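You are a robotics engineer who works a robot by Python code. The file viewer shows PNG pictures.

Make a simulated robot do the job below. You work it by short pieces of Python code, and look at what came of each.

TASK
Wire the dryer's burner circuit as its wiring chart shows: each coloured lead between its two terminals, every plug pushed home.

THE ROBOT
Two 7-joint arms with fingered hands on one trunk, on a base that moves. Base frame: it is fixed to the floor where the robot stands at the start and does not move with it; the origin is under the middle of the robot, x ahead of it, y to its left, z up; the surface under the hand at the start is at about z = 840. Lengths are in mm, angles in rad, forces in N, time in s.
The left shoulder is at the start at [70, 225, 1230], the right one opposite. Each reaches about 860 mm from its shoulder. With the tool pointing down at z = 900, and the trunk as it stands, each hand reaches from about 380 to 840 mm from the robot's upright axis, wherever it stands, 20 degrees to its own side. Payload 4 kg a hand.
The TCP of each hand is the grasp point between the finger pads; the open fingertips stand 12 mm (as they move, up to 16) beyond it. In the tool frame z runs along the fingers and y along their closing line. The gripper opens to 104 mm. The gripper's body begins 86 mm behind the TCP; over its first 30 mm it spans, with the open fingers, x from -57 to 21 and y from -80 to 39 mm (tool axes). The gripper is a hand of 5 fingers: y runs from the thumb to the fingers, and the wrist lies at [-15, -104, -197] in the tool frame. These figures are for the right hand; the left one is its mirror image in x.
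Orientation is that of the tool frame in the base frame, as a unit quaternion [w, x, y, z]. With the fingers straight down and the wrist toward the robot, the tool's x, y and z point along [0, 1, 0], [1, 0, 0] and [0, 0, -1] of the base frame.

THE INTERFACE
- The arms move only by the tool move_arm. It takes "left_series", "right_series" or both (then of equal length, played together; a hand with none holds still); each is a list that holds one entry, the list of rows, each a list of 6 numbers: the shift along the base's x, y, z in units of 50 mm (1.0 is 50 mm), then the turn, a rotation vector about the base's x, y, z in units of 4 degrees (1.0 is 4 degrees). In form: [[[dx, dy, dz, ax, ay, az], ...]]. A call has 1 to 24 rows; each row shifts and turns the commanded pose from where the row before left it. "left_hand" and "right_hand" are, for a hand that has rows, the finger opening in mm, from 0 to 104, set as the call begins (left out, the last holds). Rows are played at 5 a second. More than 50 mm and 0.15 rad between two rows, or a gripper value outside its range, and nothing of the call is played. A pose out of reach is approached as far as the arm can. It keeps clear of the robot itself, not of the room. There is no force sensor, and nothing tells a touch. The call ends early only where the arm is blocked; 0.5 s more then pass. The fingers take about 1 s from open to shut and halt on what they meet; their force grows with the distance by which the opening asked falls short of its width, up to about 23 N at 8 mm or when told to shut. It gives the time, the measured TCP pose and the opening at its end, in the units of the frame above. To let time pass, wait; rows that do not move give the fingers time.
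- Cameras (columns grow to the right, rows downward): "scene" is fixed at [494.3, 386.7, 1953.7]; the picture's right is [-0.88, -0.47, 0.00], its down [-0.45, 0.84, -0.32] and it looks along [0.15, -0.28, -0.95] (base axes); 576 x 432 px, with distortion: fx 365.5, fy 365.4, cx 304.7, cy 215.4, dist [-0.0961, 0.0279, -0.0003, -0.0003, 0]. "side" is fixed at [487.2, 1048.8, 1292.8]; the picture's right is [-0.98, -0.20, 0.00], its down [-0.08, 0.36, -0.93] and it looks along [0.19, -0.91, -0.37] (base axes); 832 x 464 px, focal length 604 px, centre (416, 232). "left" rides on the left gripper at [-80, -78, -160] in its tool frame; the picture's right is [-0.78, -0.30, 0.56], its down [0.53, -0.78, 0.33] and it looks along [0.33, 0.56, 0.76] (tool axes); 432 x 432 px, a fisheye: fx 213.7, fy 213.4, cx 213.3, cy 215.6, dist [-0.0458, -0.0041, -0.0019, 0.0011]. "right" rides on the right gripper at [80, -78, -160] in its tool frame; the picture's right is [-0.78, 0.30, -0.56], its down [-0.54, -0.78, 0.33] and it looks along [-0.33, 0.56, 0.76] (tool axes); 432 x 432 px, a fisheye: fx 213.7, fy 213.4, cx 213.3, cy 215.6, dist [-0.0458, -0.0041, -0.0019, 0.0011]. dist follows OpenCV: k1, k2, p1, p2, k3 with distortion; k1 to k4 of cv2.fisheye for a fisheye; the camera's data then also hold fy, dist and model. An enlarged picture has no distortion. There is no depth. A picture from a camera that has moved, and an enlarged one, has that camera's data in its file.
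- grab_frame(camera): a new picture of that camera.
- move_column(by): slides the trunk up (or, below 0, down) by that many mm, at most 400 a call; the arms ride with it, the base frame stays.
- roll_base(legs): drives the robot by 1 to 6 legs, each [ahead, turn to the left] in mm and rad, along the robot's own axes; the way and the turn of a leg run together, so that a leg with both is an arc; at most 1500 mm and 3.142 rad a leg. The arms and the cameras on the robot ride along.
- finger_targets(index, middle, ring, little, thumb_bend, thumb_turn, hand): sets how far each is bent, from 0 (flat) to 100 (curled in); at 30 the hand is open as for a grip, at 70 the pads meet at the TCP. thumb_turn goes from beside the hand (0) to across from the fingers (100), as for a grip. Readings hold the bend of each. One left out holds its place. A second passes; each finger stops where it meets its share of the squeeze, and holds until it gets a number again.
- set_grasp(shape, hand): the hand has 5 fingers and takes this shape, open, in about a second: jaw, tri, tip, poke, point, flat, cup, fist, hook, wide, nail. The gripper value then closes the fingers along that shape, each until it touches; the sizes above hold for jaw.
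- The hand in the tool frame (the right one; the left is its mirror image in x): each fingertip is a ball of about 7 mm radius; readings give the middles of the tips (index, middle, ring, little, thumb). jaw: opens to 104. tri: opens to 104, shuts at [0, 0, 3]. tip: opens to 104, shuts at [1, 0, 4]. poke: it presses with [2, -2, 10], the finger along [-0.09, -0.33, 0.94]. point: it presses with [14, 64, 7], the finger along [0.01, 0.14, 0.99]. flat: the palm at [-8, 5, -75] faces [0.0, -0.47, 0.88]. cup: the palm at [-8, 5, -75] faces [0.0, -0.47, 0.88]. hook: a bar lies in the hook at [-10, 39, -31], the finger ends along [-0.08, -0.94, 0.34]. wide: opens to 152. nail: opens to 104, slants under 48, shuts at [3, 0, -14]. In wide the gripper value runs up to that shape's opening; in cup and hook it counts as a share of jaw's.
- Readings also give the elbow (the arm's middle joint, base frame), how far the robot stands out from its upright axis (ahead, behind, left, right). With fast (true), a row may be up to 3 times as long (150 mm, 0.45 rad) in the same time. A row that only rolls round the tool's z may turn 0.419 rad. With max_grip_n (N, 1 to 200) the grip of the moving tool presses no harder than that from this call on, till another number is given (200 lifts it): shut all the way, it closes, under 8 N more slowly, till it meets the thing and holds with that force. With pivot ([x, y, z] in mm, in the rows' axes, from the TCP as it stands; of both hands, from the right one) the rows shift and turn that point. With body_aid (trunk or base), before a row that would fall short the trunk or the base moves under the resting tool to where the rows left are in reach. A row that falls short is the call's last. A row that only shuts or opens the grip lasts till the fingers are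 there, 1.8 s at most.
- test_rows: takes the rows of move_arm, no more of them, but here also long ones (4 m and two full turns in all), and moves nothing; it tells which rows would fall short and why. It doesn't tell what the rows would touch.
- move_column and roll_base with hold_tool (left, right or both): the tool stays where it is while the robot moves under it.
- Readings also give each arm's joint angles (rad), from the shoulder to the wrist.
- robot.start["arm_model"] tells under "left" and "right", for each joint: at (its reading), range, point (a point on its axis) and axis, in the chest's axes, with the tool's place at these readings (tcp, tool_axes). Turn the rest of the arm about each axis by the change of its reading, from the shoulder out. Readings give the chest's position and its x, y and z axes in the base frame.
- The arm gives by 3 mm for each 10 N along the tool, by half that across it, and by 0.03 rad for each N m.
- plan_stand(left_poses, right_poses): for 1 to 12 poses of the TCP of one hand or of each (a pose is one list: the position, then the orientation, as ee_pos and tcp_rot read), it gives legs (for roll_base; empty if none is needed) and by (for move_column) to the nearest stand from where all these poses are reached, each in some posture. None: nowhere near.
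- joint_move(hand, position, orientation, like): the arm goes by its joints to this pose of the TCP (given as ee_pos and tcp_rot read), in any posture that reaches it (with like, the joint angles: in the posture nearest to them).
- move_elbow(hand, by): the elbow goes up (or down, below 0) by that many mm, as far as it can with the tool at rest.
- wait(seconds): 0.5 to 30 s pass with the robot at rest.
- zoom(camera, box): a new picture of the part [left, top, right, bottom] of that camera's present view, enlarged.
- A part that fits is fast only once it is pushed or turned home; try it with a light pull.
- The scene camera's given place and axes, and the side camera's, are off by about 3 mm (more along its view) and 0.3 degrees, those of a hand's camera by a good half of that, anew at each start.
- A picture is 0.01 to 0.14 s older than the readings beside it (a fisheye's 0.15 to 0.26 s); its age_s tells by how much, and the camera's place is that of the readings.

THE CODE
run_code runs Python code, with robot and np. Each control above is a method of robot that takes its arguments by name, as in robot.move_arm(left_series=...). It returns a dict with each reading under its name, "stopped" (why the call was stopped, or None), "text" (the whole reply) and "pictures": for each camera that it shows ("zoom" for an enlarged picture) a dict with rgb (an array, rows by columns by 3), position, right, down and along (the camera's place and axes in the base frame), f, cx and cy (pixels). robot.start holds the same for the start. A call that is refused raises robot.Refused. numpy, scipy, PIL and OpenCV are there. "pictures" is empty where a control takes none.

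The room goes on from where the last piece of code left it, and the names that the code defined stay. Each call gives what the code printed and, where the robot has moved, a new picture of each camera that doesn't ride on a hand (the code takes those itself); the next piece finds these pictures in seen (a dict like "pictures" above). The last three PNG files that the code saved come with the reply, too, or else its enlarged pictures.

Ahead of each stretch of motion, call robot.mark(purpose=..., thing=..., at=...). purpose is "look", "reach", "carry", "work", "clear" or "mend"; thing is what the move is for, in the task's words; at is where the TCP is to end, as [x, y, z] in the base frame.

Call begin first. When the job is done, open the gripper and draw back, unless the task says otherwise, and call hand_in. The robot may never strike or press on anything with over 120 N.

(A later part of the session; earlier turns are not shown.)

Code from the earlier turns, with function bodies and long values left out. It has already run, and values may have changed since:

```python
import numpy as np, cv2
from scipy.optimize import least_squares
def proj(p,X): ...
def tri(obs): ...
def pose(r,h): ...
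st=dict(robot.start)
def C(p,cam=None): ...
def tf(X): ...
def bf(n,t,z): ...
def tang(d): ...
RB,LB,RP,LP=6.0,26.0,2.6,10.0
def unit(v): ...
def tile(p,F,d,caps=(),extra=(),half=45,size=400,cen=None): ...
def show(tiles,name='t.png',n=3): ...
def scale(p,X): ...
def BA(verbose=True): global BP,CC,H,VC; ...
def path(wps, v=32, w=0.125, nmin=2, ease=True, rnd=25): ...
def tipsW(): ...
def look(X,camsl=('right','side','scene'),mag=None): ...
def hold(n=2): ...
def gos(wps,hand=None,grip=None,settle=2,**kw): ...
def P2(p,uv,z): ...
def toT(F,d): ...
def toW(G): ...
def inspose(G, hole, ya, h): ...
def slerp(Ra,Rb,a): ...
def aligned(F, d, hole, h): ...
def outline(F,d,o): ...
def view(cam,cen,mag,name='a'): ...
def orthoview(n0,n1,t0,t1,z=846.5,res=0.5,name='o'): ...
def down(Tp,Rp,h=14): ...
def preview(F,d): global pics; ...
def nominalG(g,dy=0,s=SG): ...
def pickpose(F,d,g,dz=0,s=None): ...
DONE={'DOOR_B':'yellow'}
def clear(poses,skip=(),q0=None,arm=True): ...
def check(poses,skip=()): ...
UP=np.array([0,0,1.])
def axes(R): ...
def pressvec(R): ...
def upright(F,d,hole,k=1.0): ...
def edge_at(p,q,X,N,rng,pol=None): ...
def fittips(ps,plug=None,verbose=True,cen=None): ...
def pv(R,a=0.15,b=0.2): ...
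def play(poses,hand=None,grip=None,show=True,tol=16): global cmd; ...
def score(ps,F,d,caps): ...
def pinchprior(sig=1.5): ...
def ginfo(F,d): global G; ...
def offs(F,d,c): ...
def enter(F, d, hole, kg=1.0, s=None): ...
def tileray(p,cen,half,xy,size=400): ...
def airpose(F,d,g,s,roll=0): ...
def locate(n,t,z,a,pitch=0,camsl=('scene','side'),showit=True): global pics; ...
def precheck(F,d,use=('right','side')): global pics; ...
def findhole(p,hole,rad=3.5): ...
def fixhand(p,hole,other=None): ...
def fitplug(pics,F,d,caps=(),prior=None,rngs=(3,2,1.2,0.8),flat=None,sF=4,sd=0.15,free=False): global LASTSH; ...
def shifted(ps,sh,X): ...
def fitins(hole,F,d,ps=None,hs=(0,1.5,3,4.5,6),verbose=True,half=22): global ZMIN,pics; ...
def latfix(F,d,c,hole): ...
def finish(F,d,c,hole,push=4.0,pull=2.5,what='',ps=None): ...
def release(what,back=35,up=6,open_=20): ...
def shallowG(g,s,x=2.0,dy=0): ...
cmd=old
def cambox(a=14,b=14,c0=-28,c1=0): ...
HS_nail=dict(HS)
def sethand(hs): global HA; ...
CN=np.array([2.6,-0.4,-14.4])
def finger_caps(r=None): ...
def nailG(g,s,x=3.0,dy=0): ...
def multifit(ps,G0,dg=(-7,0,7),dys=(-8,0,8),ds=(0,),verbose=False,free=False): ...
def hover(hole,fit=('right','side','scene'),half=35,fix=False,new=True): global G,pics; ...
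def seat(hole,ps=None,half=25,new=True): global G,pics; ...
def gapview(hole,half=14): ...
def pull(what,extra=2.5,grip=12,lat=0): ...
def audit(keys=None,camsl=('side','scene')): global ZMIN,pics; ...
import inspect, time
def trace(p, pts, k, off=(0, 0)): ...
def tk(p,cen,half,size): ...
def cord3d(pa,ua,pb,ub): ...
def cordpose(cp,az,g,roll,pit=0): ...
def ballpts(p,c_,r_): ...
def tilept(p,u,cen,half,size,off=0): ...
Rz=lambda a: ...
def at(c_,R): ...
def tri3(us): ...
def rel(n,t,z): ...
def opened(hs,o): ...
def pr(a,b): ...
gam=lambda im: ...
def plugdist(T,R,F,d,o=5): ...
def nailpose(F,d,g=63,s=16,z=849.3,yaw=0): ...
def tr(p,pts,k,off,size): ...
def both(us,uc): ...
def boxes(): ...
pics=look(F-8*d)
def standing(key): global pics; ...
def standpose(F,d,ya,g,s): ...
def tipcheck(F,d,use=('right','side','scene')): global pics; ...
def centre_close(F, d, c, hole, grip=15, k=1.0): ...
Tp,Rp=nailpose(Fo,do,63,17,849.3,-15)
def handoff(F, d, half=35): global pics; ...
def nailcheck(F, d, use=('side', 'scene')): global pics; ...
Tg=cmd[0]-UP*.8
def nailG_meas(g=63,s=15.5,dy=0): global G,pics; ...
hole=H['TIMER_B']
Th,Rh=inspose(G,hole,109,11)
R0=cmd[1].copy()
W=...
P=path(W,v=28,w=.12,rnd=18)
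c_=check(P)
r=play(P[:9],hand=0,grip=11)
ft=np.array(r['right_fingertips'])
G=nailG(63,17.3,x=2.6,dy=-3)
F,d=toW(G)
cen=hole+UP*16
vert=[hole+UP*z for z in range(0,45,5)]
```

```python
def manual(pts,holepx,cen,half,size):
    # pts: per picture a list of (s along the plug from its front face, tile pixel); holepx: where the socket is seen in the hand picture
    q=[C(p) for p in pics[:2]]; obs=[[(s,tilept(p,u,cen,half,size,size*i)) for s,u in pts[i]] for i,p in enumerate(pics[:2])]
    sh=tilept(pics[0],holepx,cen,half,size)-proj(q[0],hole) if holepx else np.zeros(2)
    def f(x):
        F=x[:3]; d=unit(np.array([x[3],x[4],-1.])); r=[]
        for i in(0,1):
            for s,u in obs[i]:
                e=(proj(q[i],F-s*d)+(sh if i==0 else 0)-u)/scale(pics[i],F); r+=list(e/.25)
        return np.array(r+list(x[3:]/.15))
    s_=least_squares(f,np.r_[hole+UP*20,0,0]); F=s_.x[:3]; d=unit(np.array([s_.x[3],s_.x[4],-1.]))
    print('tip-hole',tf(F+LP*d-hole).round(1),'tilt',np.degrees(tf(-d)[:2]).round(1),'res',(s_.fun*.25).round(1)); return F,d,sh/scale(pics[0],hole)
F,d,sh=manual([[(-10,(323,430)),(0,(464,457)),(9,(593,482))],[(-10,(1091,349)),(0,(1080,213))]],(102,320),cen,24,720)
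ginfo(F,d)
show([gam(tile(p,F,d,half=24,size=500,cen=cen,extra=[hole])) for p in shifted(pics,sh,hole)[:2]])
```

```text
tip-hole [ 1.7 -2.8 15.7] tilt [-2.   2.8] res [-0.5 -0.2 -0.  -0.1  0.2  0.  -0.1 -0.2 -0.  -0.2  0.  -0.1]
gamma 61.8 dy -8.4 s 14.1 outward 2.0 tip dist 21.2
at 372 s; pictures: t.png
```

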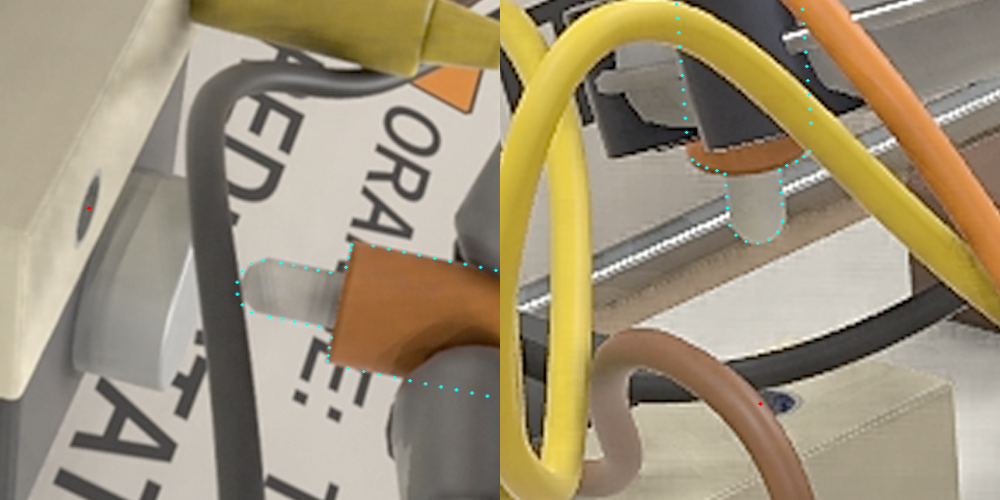

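```python
P,Tc,Ra=enter(F,d,hole,kg=0.6); P2_=P+[(Tc-UP*1.5,Ra),(Tc-UP*2.5,Ra),(Tc-UP*2.5,Ra)]; c_=check(P2_,skip=['TIMER']); assert c_>1
robot.mark(purpose='work',thing='push the orange plug into TIMER B',at=list(Tc-UP*10))
play(P2_,hand=0,grip=13); time.sleep(.6)
pics=look(hole+UP*10,('right','side')); cen=hole+UP*8
show([gam(tile(p,None,None,half=24,size=720,cen=cen,extra=vert)) for p in pics[:2]])
```

```text
rows 12 ik 0.0 margin 0.3 | plug TIMER_A:5(idip,8), table:13(cam,10), VALVE:15(cam,10), TIMERc:18(ttip,10)
t 374.2 TCP [768.4 429.9 882.7] err [ 1.2 -2.1  3.1] 0.2 tips [4.6, 8.9, -13.0] [1.9, -12.2, -14.9] q [-0.   0.5  0.   1.3  1.9 -0.8 -2.7]
at 374 s; pictures: scene, side, t.png
```

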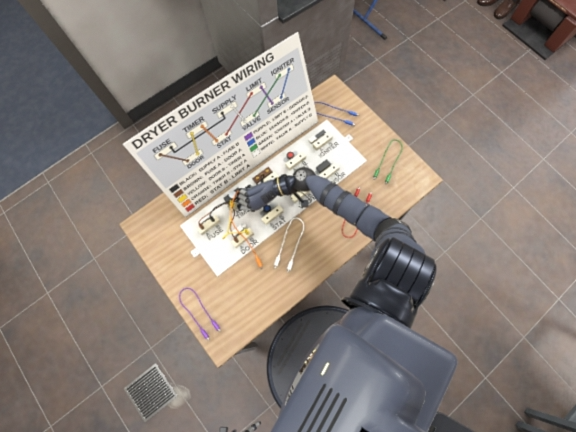

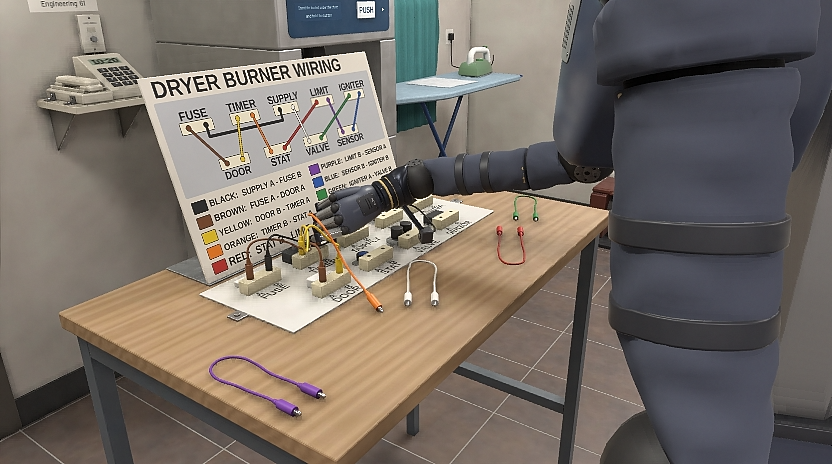

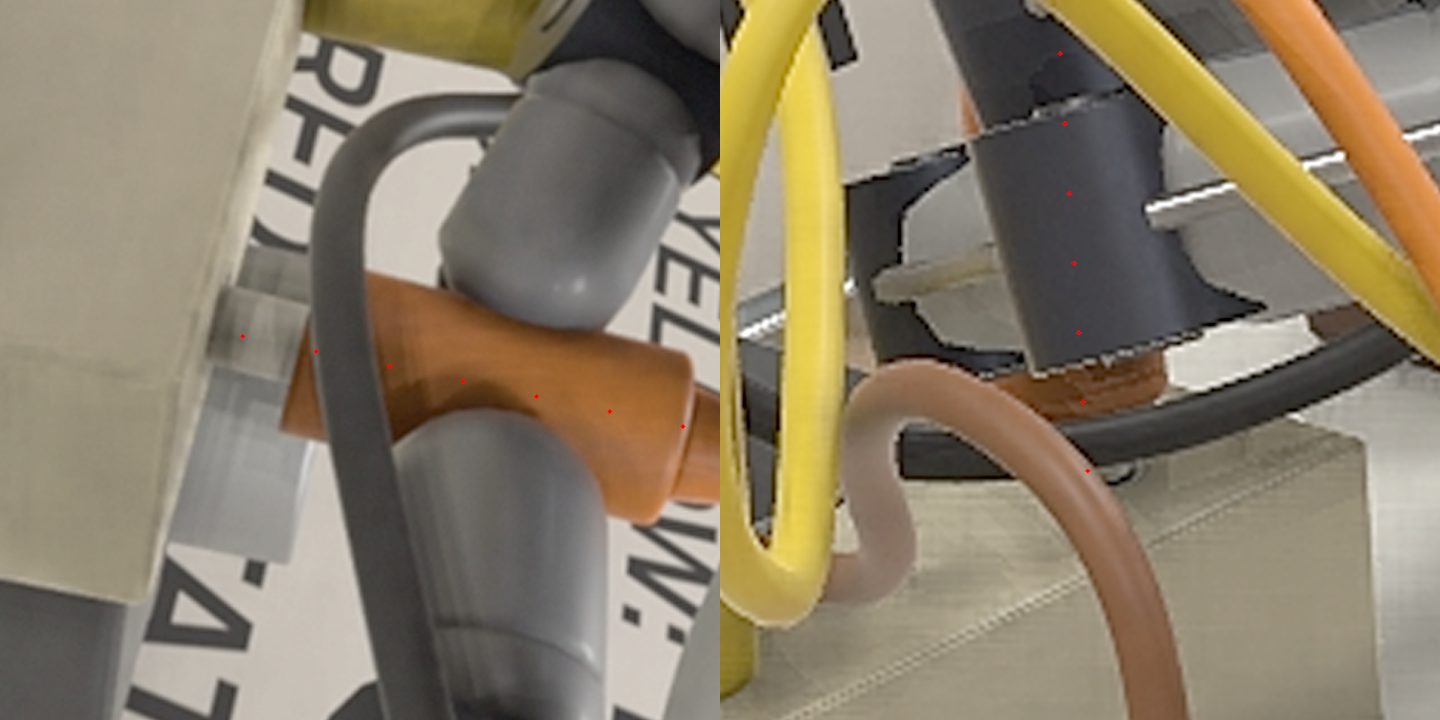

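```python
T1=cmd[0]+bf(-1.8,.3,0); Ra=cmd[1]
play([(T1-UP*z,Ra) for z in(.3,2,4,6,7.5,7.5,7.5)],hand=0,grip=22); time.sleep(.6)
def peek(hole,half=22):
    global pics,cen,vert
    pics=look(hole+UP*10,('right','side')); cen=hole+UP*8; vert=[hole+UP*z for z in range(0,45,5)]
    show([gam(tile(p,None,None,half=half,size=660,cen=cen,extra=vert)) for p in pics[:2]])
peek(hole)
```

```text
t 375.7 TCP [769.  429.7 876.6] err [ 3.6 -2.6  4.5] 0.1 tips [4.6, 8.9, -13.0] [0.8, -12.1, -15.1] q [-0.   0.5  0.   1.3  1.9 -0.8 -2.8]
at 376 s; pictures: scene, side, t.png
```

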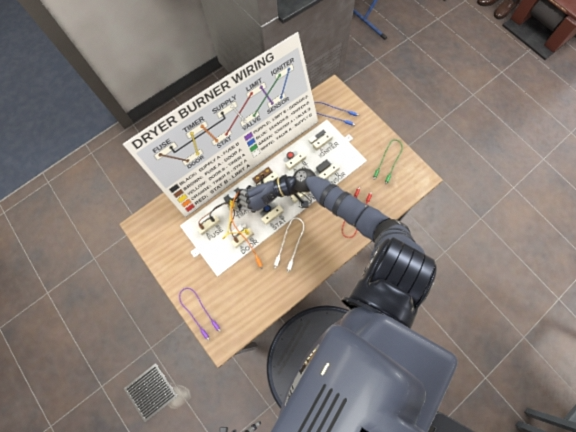

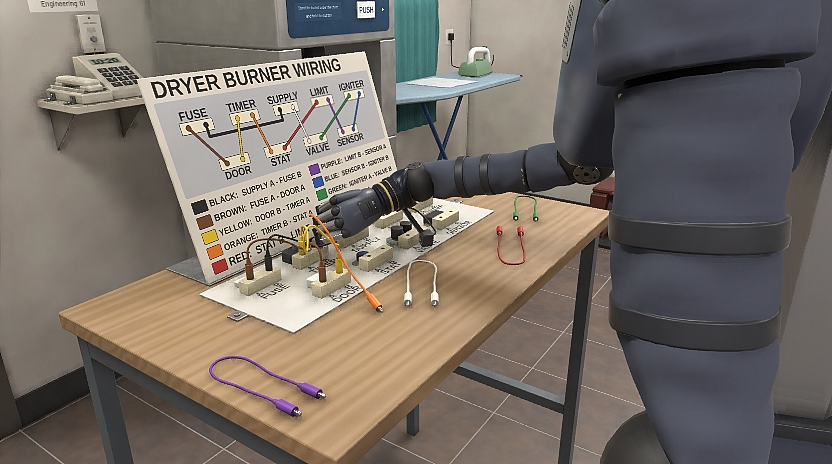

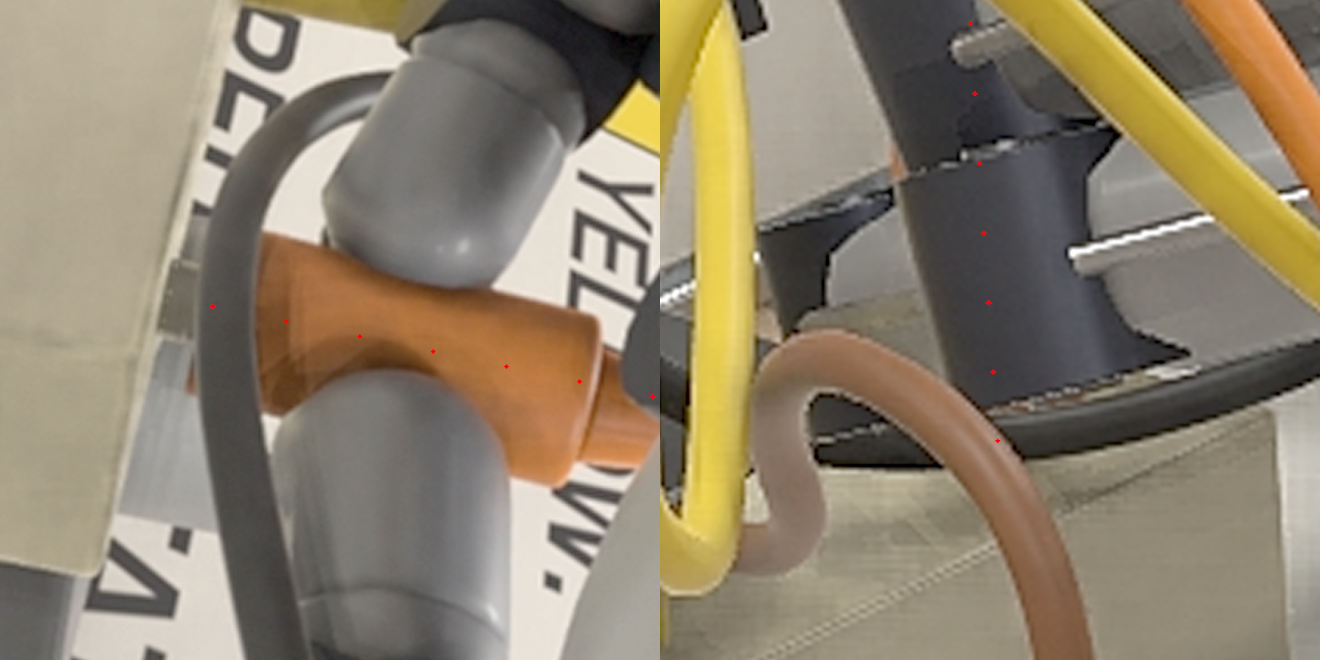

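```python
T1=cmd[0]+bf(-.6,.7,0); Ra=cmd[1]; clear([(T1-UP*0,Ra)],skip=['TIMER'])
play([(T1-UP*z,Ra) for z in(1,2.5,4,5,5,5)],hand=0,grip=30); time.sleep(.6); peek(hole)
```

```text
rows 1 ik 0.0 margin 0.27 | table:5(cam,0), plug TIMER_A:7(idip,0), VALVE:16(brk,0), SUPPLY:17(tmcp,0)
t 377.0 TCP [768.1 430.5 873.4] err [ 3.2 -2.5  6.3] 0.2 tips [3.1, 8.7, -12.7] [-1.0, -11.9, -14.2] q [-0.   0.5  0.   1.3  1.9 -0.8 -2.8]
at 377 s; pictures: scene, side, t.png
```

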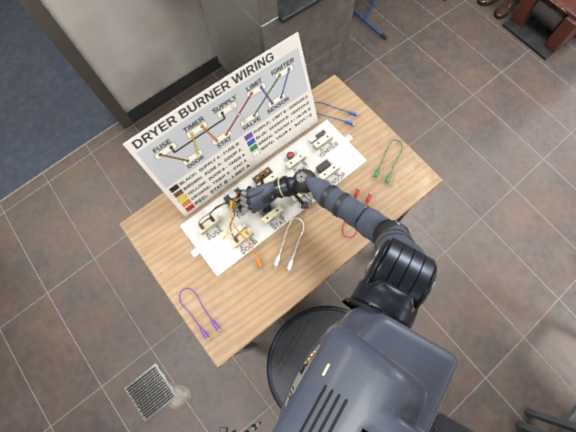

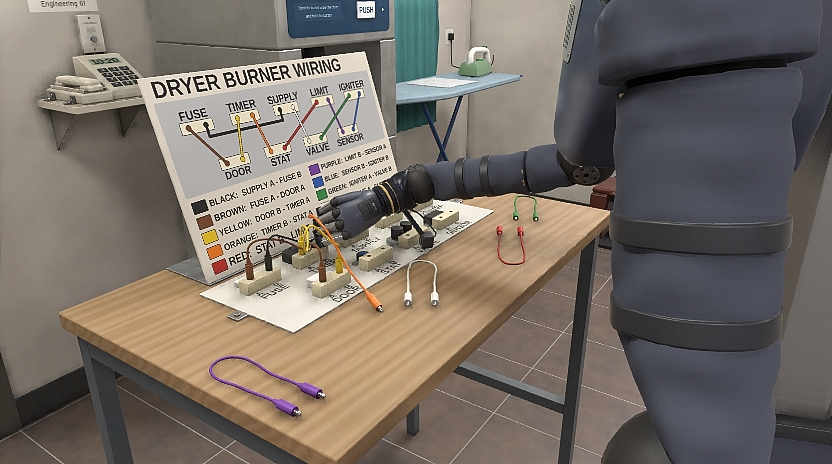

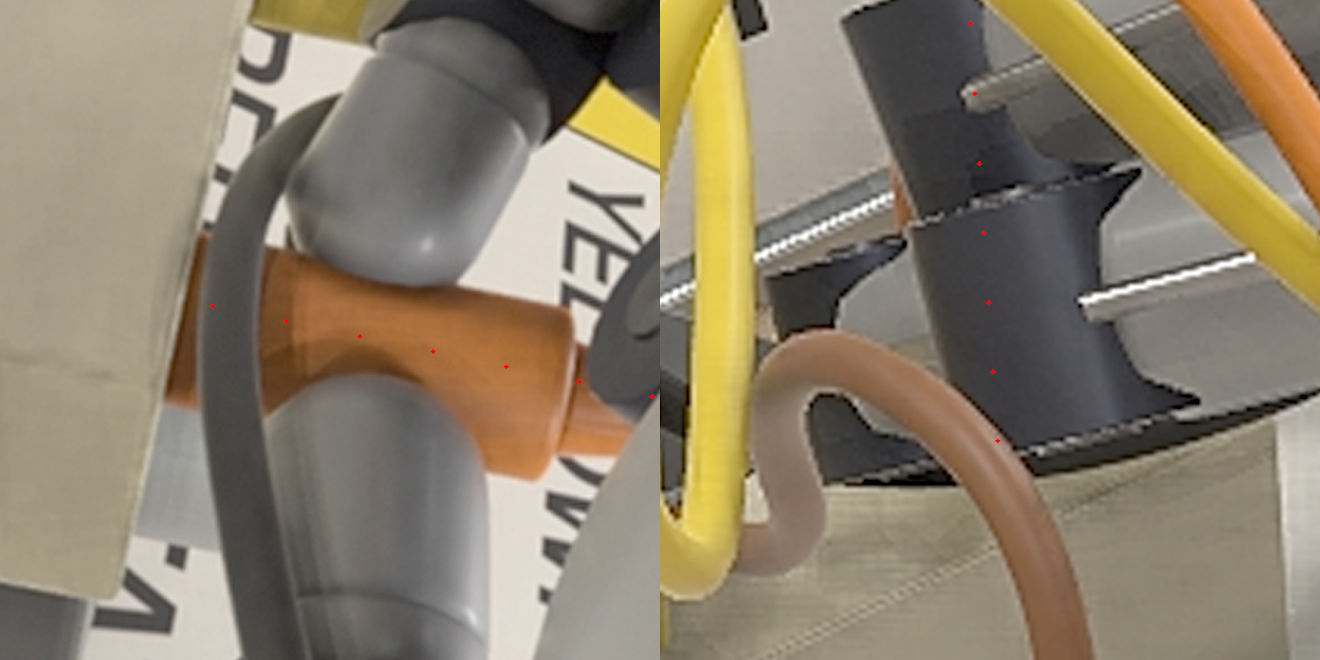

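```python
T1=cmd[0].copy(); Ra=cmd[1]
play([(T1-UP*.7,Ra),(T1-UP*1.1,Ra),(T1-UP*1.1,Ra)])
T,R=pose(st,'right'); pull('orange plug in TIMER B',extra=0.3,grip=12,lat=(T-cmd[0])*[.3,.3,0]); peek(hole)
X=bf(720,420,905); show([tile(p,None,None,half=110,size=800,cen=X) for p in look(X,('side','scene'),mag=4.2)],'u.png')
```

```text
t 377.7 TCP [768.2 430.5 873. ] err [ 3.3 -2.5  7. ] 0.2 tips [3.1, 8.7, -12.7] [-1.7, -11.5, -15.6] q [-0.   0.5  0.   1.3  1.9 -0.8 -2.8]
t 379.0 TCP [767.6 431.5 876.6] err [ 1.8 -0.8  2.5] 0.2 tips [2.5, 8.0, -13.2] [-0.1, -11.9, -15.3] q [-0.   0.5  0.   1.3  1.9 -0.8 -2.8]
at 379 s; pictures: scene, side, t.png, u.png
```

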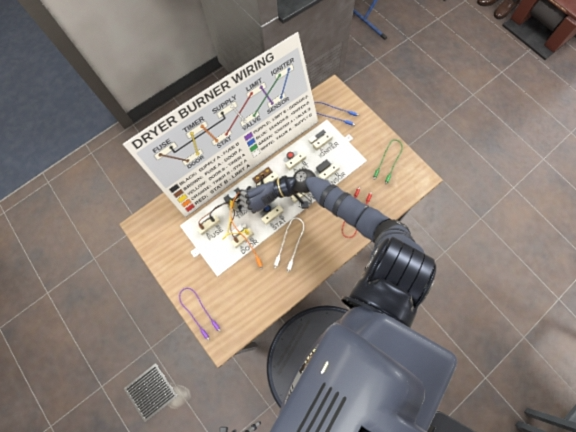

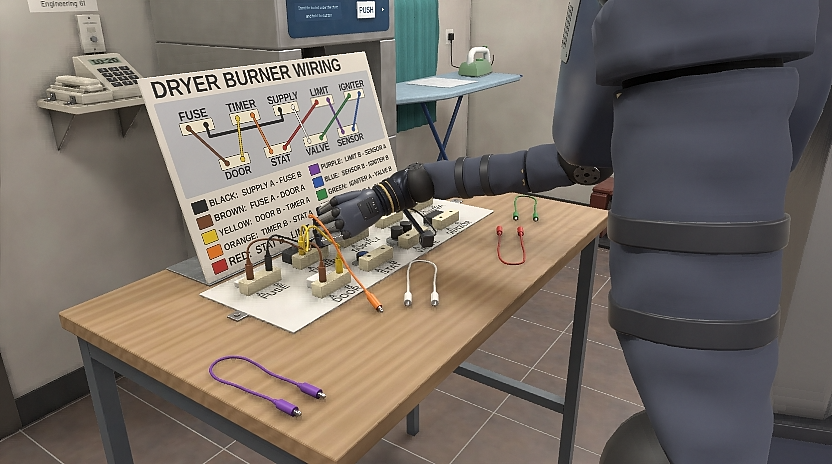

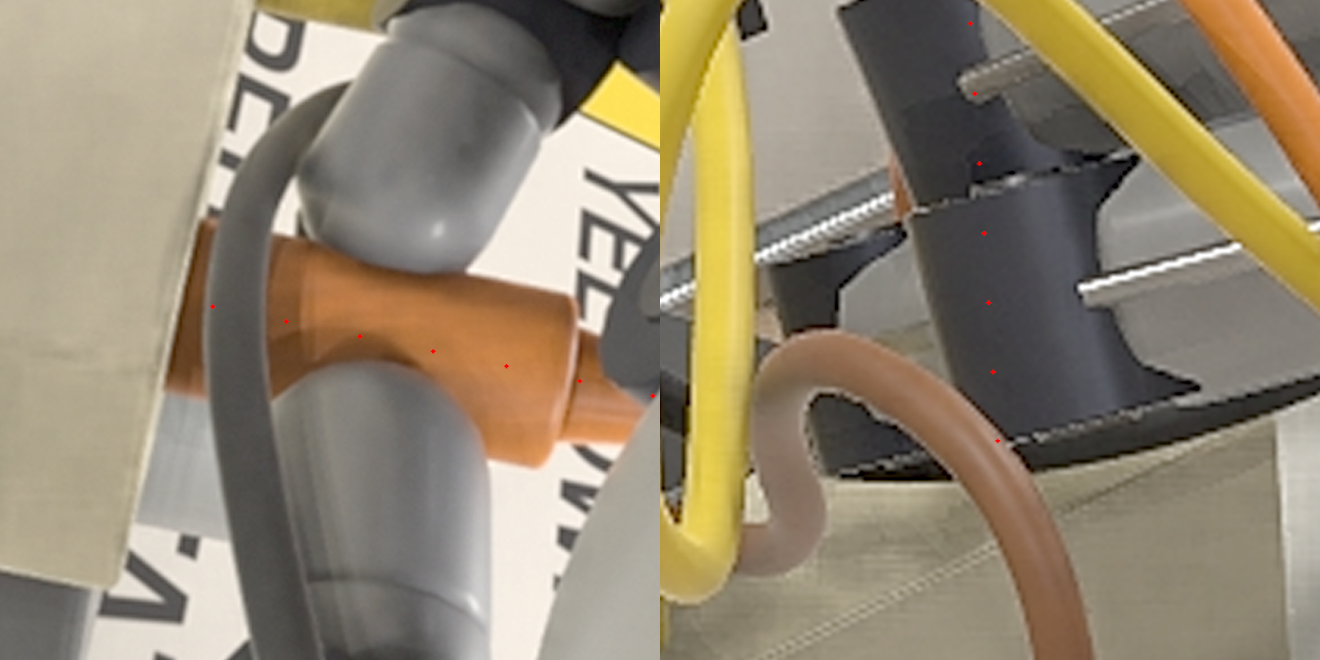

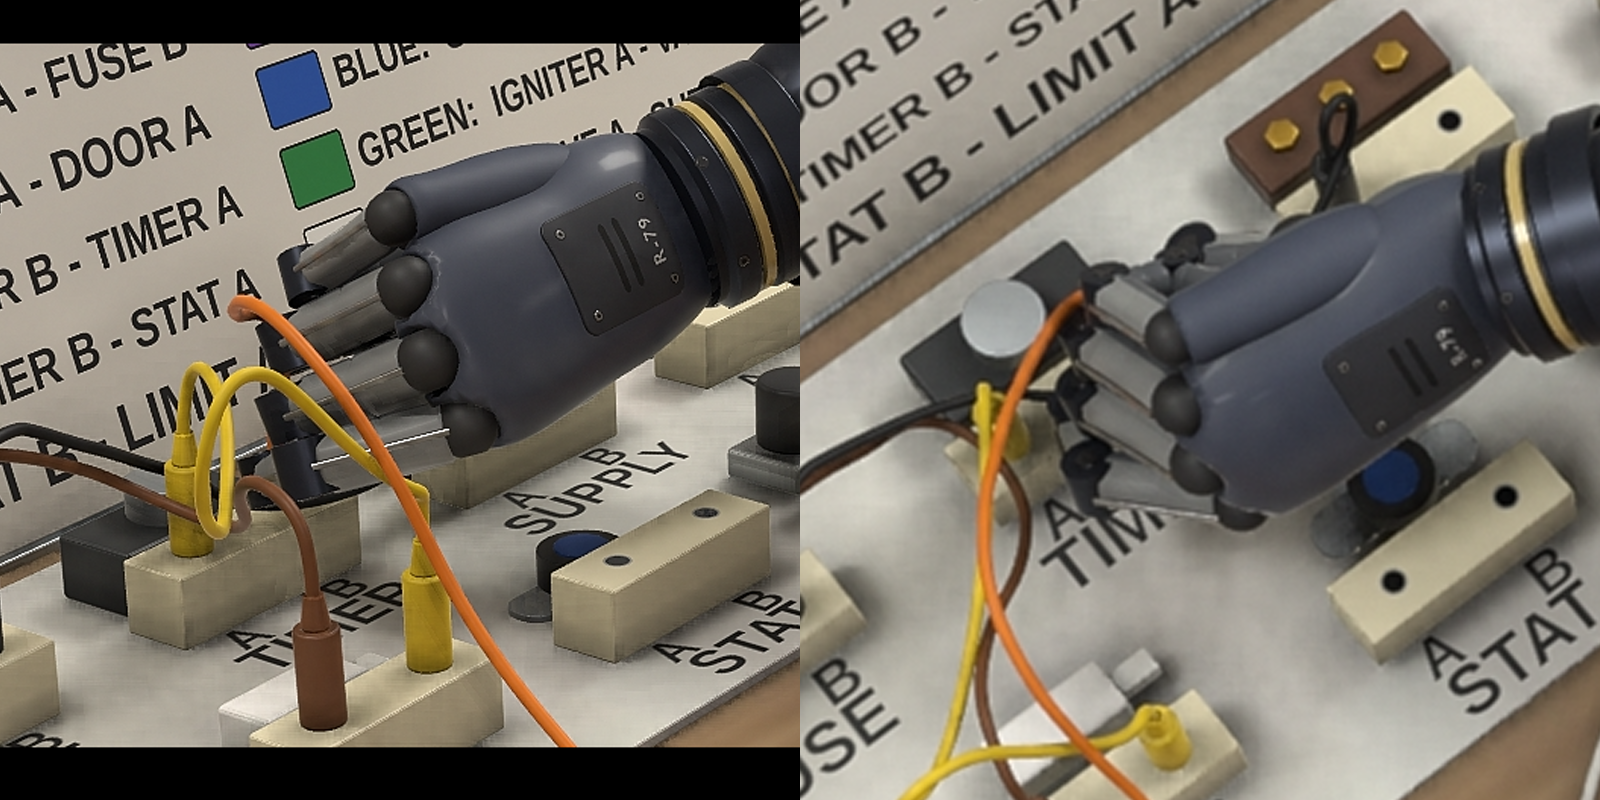

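```python
DONE['TIMER_B']=1
X=bf(540,520,855); ps=look(X,('side','scene'))
R0=cmd[1].copy(); Tr=release('orange plug in TIMER B',back=40,up=14,open_=19); T0=cmd[0].copy()
P=path([(T0+UP*10-R0[:,2]*3,R0),(Tr,R0)],v=18,rnd=8); check(P,skip=['plug TIMER_B']); play(P+[P[-1]]); time.sleep(.5)
audit(['TIMER_B','TIMER_A','SUPPLY_A'])
ps=look(X,('side','scene')); show([tile(p,None,None,half=60,size=600,cen=X) for p in ps],'u.png')
```

```text
t 379.8 TCP [768.5 431.2 877.6] err [ 1.6 -0.6  1. ] 0.2 tips [2.7, 16.9, -13.9] [3.0, -18.7, -13.2] q [-0.   0.5  0.   1.3  1.9 -0.8 -2.8]
rows 5 ik 0.0 margin 0.31 | plug TIMER_A:7(idip,0), TIMER:12(ttip,0), table:17(cam,0), VALVE:18(cam,0)
t 381.4 TCP [736.2 417.6 909.7] err [ 1.9 -0.2  0.8] 0.2 tips [2.7, 16.9, -13.9] [3.3, -18.2, -14.8] q [-0.2  0.6  0.1  1.6  1.9 -0.8 -2.6]
TIMER_B front-hole [ 0.12 -0.21 -0.46] tilt(n,t) [0.3 0.4] sh [0. 0.] scores [(67, -0.5), (66, -0.5)]
TIMER_A front-hole [ 0.   -0.07 -0.23] tilt(n,t) [-1.2  0.6] sh [0. 0.] scores [(52, -0.2), (51, -0.2)]
SUPPLY_A front-hole [ 0.06 -0.08 -0.32] tilt(n,t) [0.2 0.1] sh [0. 0.] scores [(41, -0.3), (40, -0.3)]
at 381 s; pictures: scene, side, t.png, u.png
```

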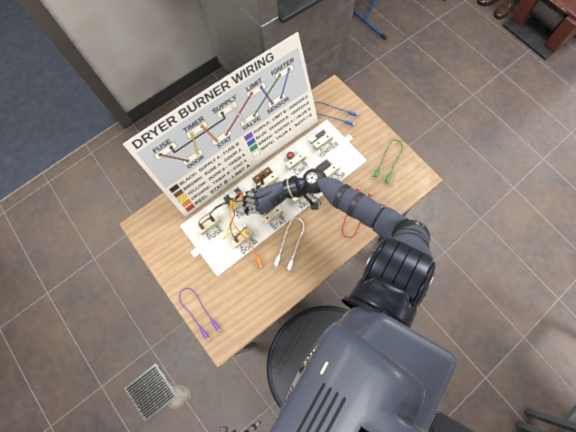

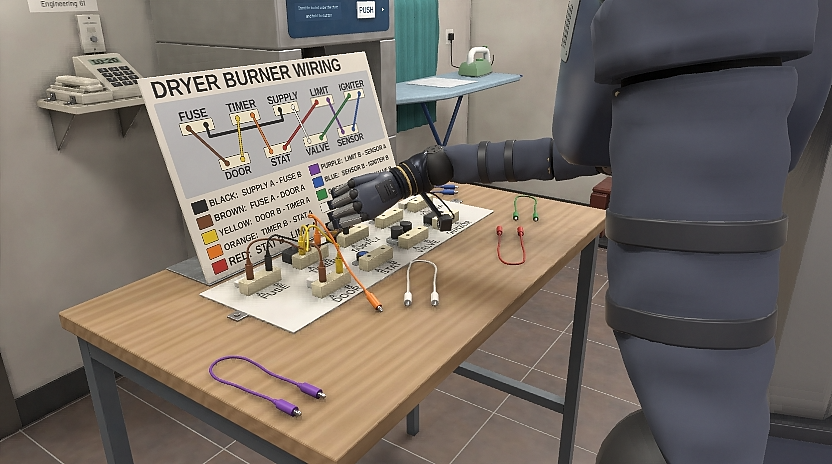

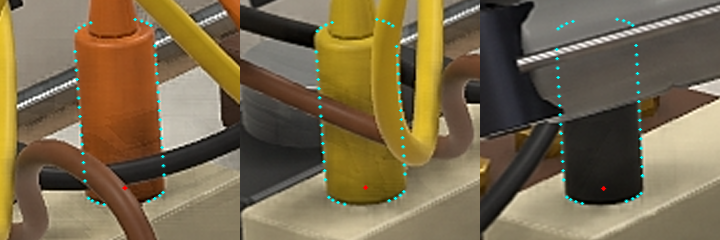

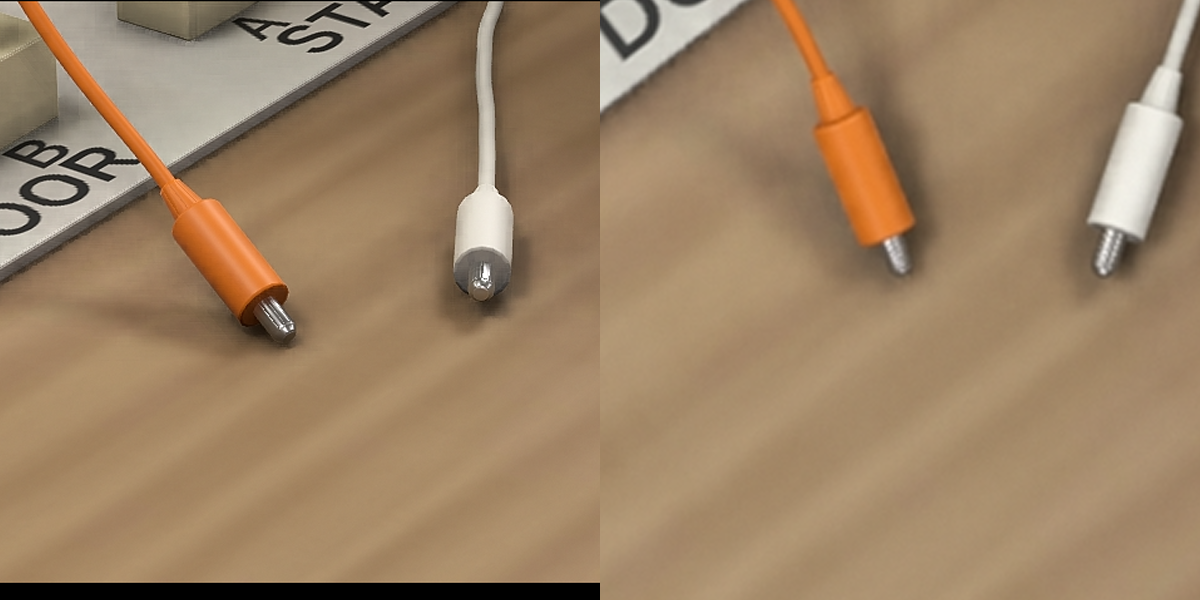

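```python
def twopt(ps,cen,half,size,tipuv,reluv):
    A_=tri([(C(p),tilept(p,u,cen,half,size,size*i)) for i,(p,u) in enumerate(zip(ps,tipuv))])[0]; B_=tri([(C(p),tilept(p,u,cen,half,size,size*i)) for i,(p,u) in enumerate(zip(ps,reluv))])[0]
    d=unit(A_-B_); F=A_-LP*d; F,d,n,e=fitplug(ps,F,d,caps=finger_caps()); print('plug',tf(F).round(1),round(tang(d),1),round(np.degrees(np.arcsin(d[2])),1),n,round(e,2)); return F,d
F,d=twopt(ps,X,60,600,[(292,340),(902,274)],[(168,185),(822,74)])
show([tile(p,F,d,half=30,size=300) for p in ps],'u.png')
Fw1,dw1=locate(524,477,846.9,123,showit=False); Fw2,dw2=locate(489,454,846.9,123,showit=False)
def nailair(F,d,g,s,roll=0,x=2.3):
    R=airpose(F,d,g,s,roll)[1]; dt=R.T@d; sg=np.sign(dt[0]); outw=R@np.array([-sg*dt[2],0,sg*dt[0]]); return F-s*d-outw*x-R@CN,R,outw
for g in(56,59,62):
    T_,R_,o_=nailair(F,d,g,18.5); print(g,round(plugdist(T_,R_,Fw1,dw1),1),end=' '); clear([(T_,R_)])
```

```text
plug [554.4 513.5 846.4] 164.0 -24.7 [62, 63] 0.05
plug F [525.5 477.4 846.7] ang 123.2 pitch 0.7 score 75
plug F [490.8 453.9 848. ] ang 122.6 pitch 4.1 score 74
56 16.7 rows 1 ik 0.0 margin 0.71 | plug DOOR_A:10(lmcp,0), table:10(idip,0), DOOR:14(lpip,0), plug DOOR_B:24(p1,0)
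59 16.5 rows 1 ik 0.0 margin 0.68 | table:10(idip,0), plug DOOR_A:15(lmcp,0), DOOR:16(lpip,0), plug DOOR_B:29(p1,0)
62 16.4 rows 1 ik 0.0 margin 0.65 | table:10(idip,0), DOOR:19(lpip,0), plug DOOR_A:19(lpip,0), plug DOOR_B:31(ldip,0)
at 381 s; pictures: u.png
```

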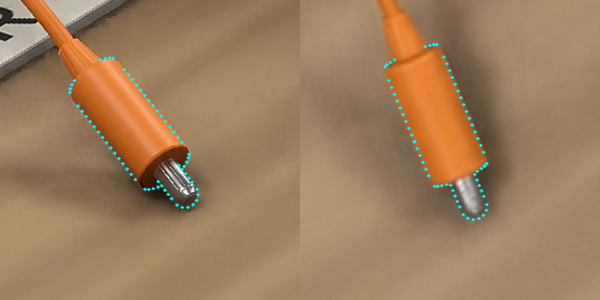

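```python
Tp,Rp,outw=nailair(F,d,60,18.5); R0=cmd[1].copy(); sethand(opened(HS_nail,6))
W=[(bf(660,410,945),slerp(R0,Rp,.25)),(bf(575,460,930),slerp(R0,Rp,.75)),(Tp-outw*38,Rp),(Tp-outw*10,Rp)]
P=path(W,v=30,w=.135,rnd=18); c_=check(P); sethand(HS_nail); assert c_>3
robot.mark(purpose='reach',thing='second plug of the orange lead',at=list(Tp))
play(P+[P[-1]]*2,hand=22); time.sleep(.6)
c=nailcheck(F,d); offs(F,d,c)
```

```text
rows 13 ik 0.0 margin 0.35 | table:19(idip,12), plug DOOR_A:22(lpip,12), DOOR:26(lpip,12), plug DOOR_B:34(ldip,12)
t 384.6 TCP [569.8 508.8 849.7] err [ 2.9 -1.5 -1. ] 0.1 tips [2.8, 17.8, -14.4] [3.2, -19.5, -15.1] q [-0.1  0.6 -0.3  1.9  1.  -1.1 -0.6]
tip shift [-0.5  0.4  1.5] [-0.6  0.7] edges 48
outward 12.1 y 0.8 s 21.0
at 385 s; pictures: scene, side, t.png
```

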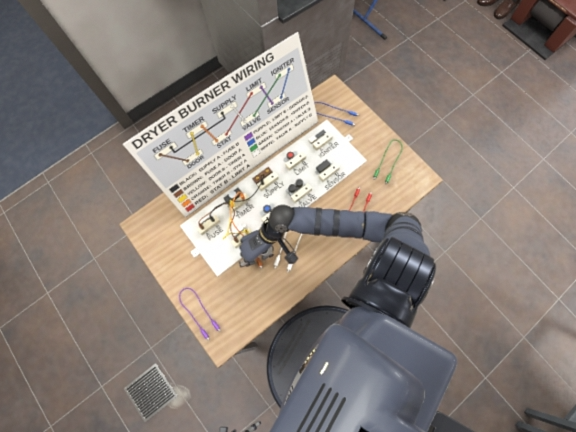

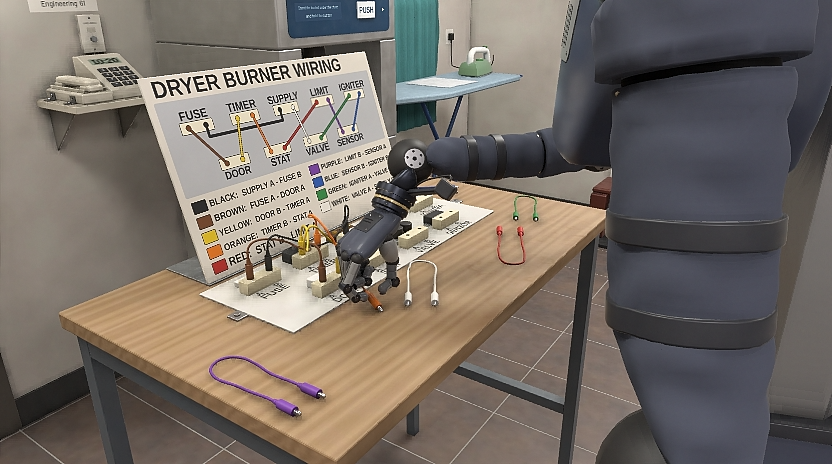

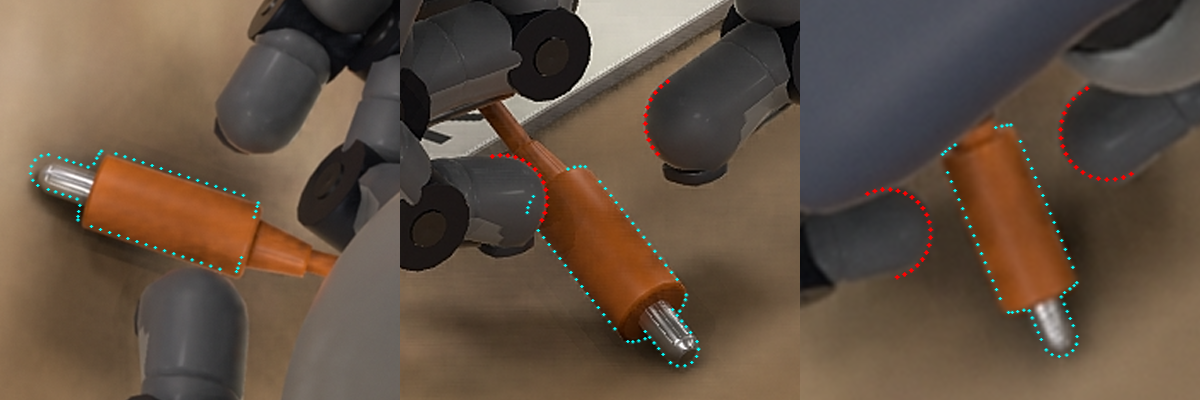

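```python
D=outw*10.2+Rp[:,1]*.6+d*2.6; T0=cmd[0].copy()
P=[(T0+D*a,Rp) for a in(.4,.8,1,1)]; play(P); time.sleep(.5)
pics=look(F-12*d); F,d,n,e=fitplug(pics,F,d,caps=finger_caps(),free=True); print(tf(F).round(1),round(np.degrees(np.arcsin(d[2])),1))
c=nailcheck(F,d); offs(F,d,c)
```

```text
t 385.5 TCP [573.1 510.3 840.4] err [ 4.2 -0.1  0.1] 0.2 tips [2.8, 17.8, -14.4] [3.2, -19.5, -15.1] q [-0.1  0.6 -0.4  1.8  1.  -1.  -0.6]
[554.6 513.2 846.5] -18.6
tip shift [-1.5 -0.3  2. ] [-0.4  1. ] edges 47
outward 5.3 y -0.1 s 18.3
at 386 s; pictures: scene, side, t.png
```

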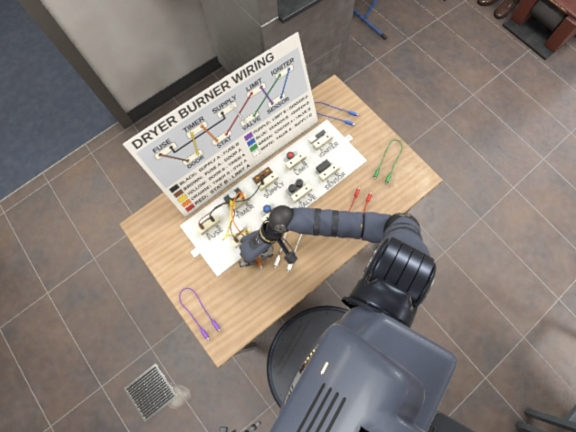

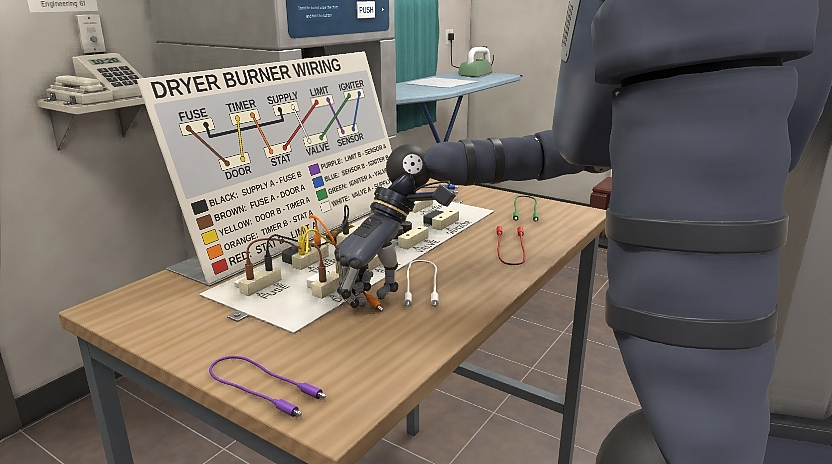

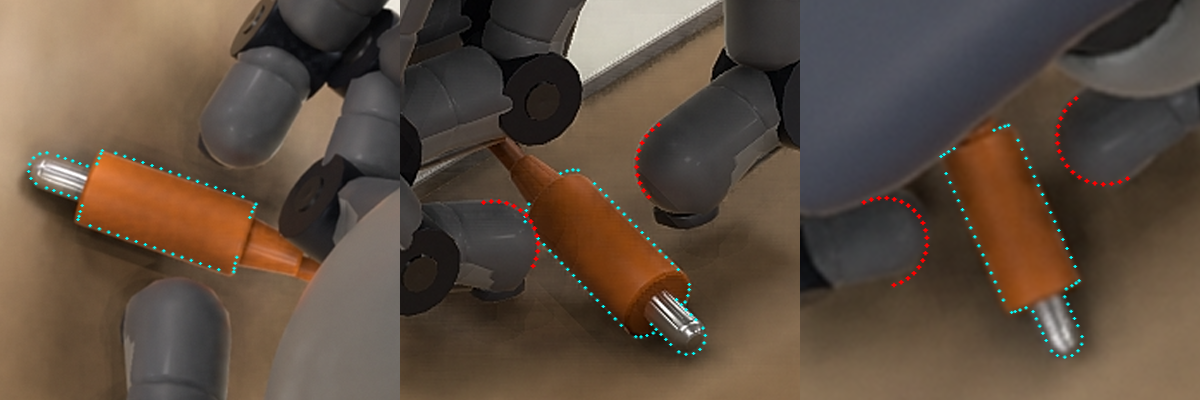

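```python
R1=Rz(12)@cmd[1]; cc=cmd[0]+cmd[1]@CN; T1=cc+outw*2.4-R1@CN
P=[(cc+outw*.5-slerp(cmd[1],R1,.5)@CN,slerp(cmd[1],R1,.5)),(cc+outw*1.5-R1@CN,R1),(T1,R1),(T1,R1)]; c_=check(P); assert c_>3
play(P); time.sleep(.5)
pics=look(F-12*d); F,d,n,e=fitplug(pics,F,d,caps=finger_caps(),free=True); print(tf(F).round(1),round(tang(d),1),round(np.degrees(np.arcsin(d[2])),1)); ginfo(F,d)
c=nailcheck(F,d); offs(F,d,c)
```

```text
rows 4 ik 0.0 margin 0.71 | table:7(idip,2), DOOR:20(lpip,0), plug DOOR_A:20(lmcp,0), plug DOOR_B:33(p1,0)
t 386.5 TCP [572.8 509.1 839.1] err [ 3.  -1.3  0.9] 0.2 tips [2.8, 17.8, -14.4] [3.2, -19.5, -15.1] q [ 0.   0.6 -0.4  1.8  1.1 -1.1 -0.8]
[554.5 512.9 846.8] 165.9 -19.0
gamma 65.5 dy 9.6 s 18.7 outward 1.2 tip dist 37.3
tip shift [-0.4  0.1  0.7] [-0.5  0.7] edges 45
outward 2.0 y 0.2 s 18.5
at 387 s; pictures: scene, side, t.png
```

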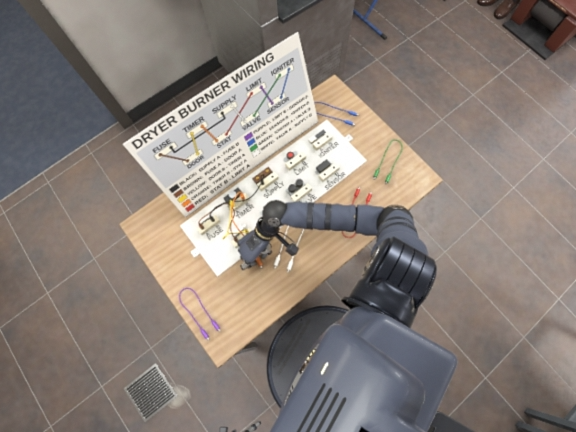

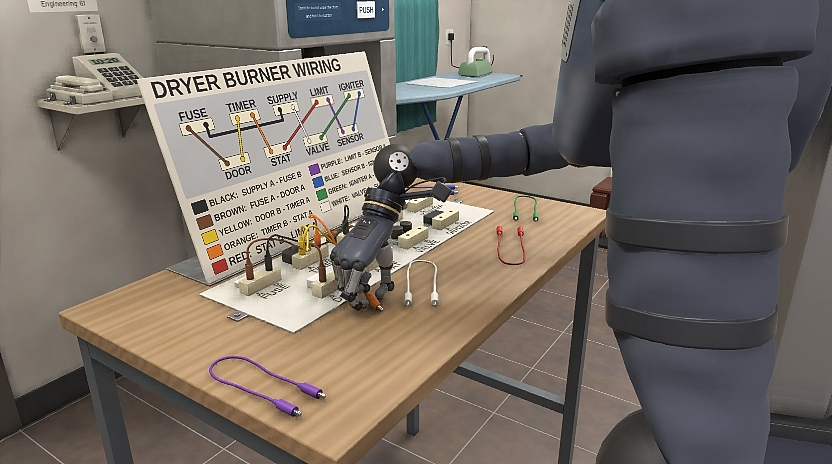

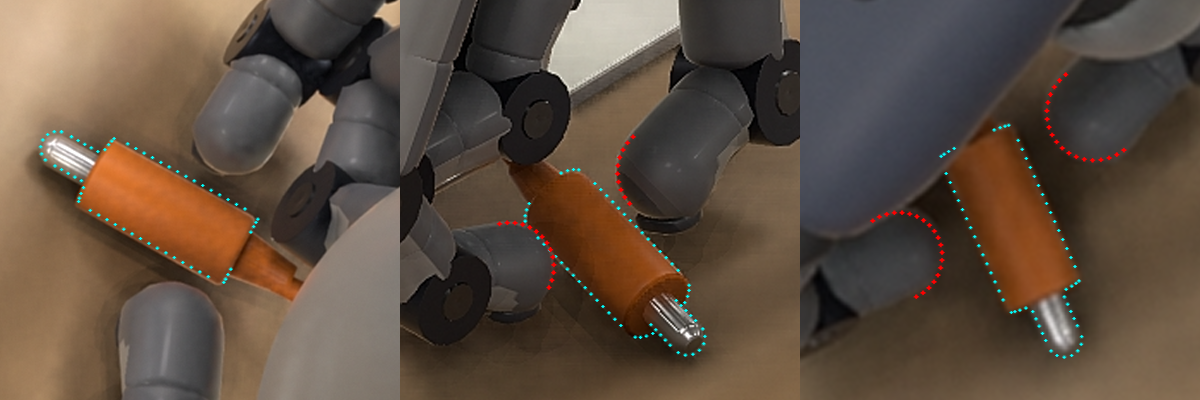

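```python
T1=cmd[0].copy(); R1=cmd[1].copy()
play([(T1,R1)]*4,hand=0,grip=6)
robot.mark(purpose='carry',thing='second plug of the orange lead to STAT A',at=list(H['STAT_A']+UP*25))
P=path([(T1+bf(0,-3,14),R1),(T1+bf(4,-22,42),R1)],v=13,rnd=8); check(P); play(P+[P[-1]]*2,hand=0,grip=11); time.sleep(.6)
F,d=nailG_meas(65,18.5,6)
```

```text
t 388.2 TCP [573.  509.2 839.2] err [ 3.2 -1.2  1. ] 0.3 tips [4.4, 9.5, -14.3] [1.6, -12.3, -15.5] q [ 0.   0.6 -0.4  1.8  1.1 -1.1 -0.8]
rows 6 ik 0.0 margin 0.63 | table:12(idip,0), plug DOOR_A:21(lpip,3), DOOR:23(lpip,0), plug DOOR_B:28(ldip,3)
t 390.0 TCP [574.9 487.  880.2] err [ 1.1 -1.4  0. ] 0.3 tips [4.1, 9.3, -13.4] [1.6, -12.3, -15.5] q [ 0.   0.7 -0.3  1.9  1.2 -1.2 -0.8]
score 79 gamma 64.6 dy 0.2 s 19.3 outward 2.2 tip dist 21.6
(array([19.32, -1.83, -4.2 ]), array([0.9 , 0.  , 0.43])) [1.04 0.23]
at 390 s; pictures: scene, side, t.png
```

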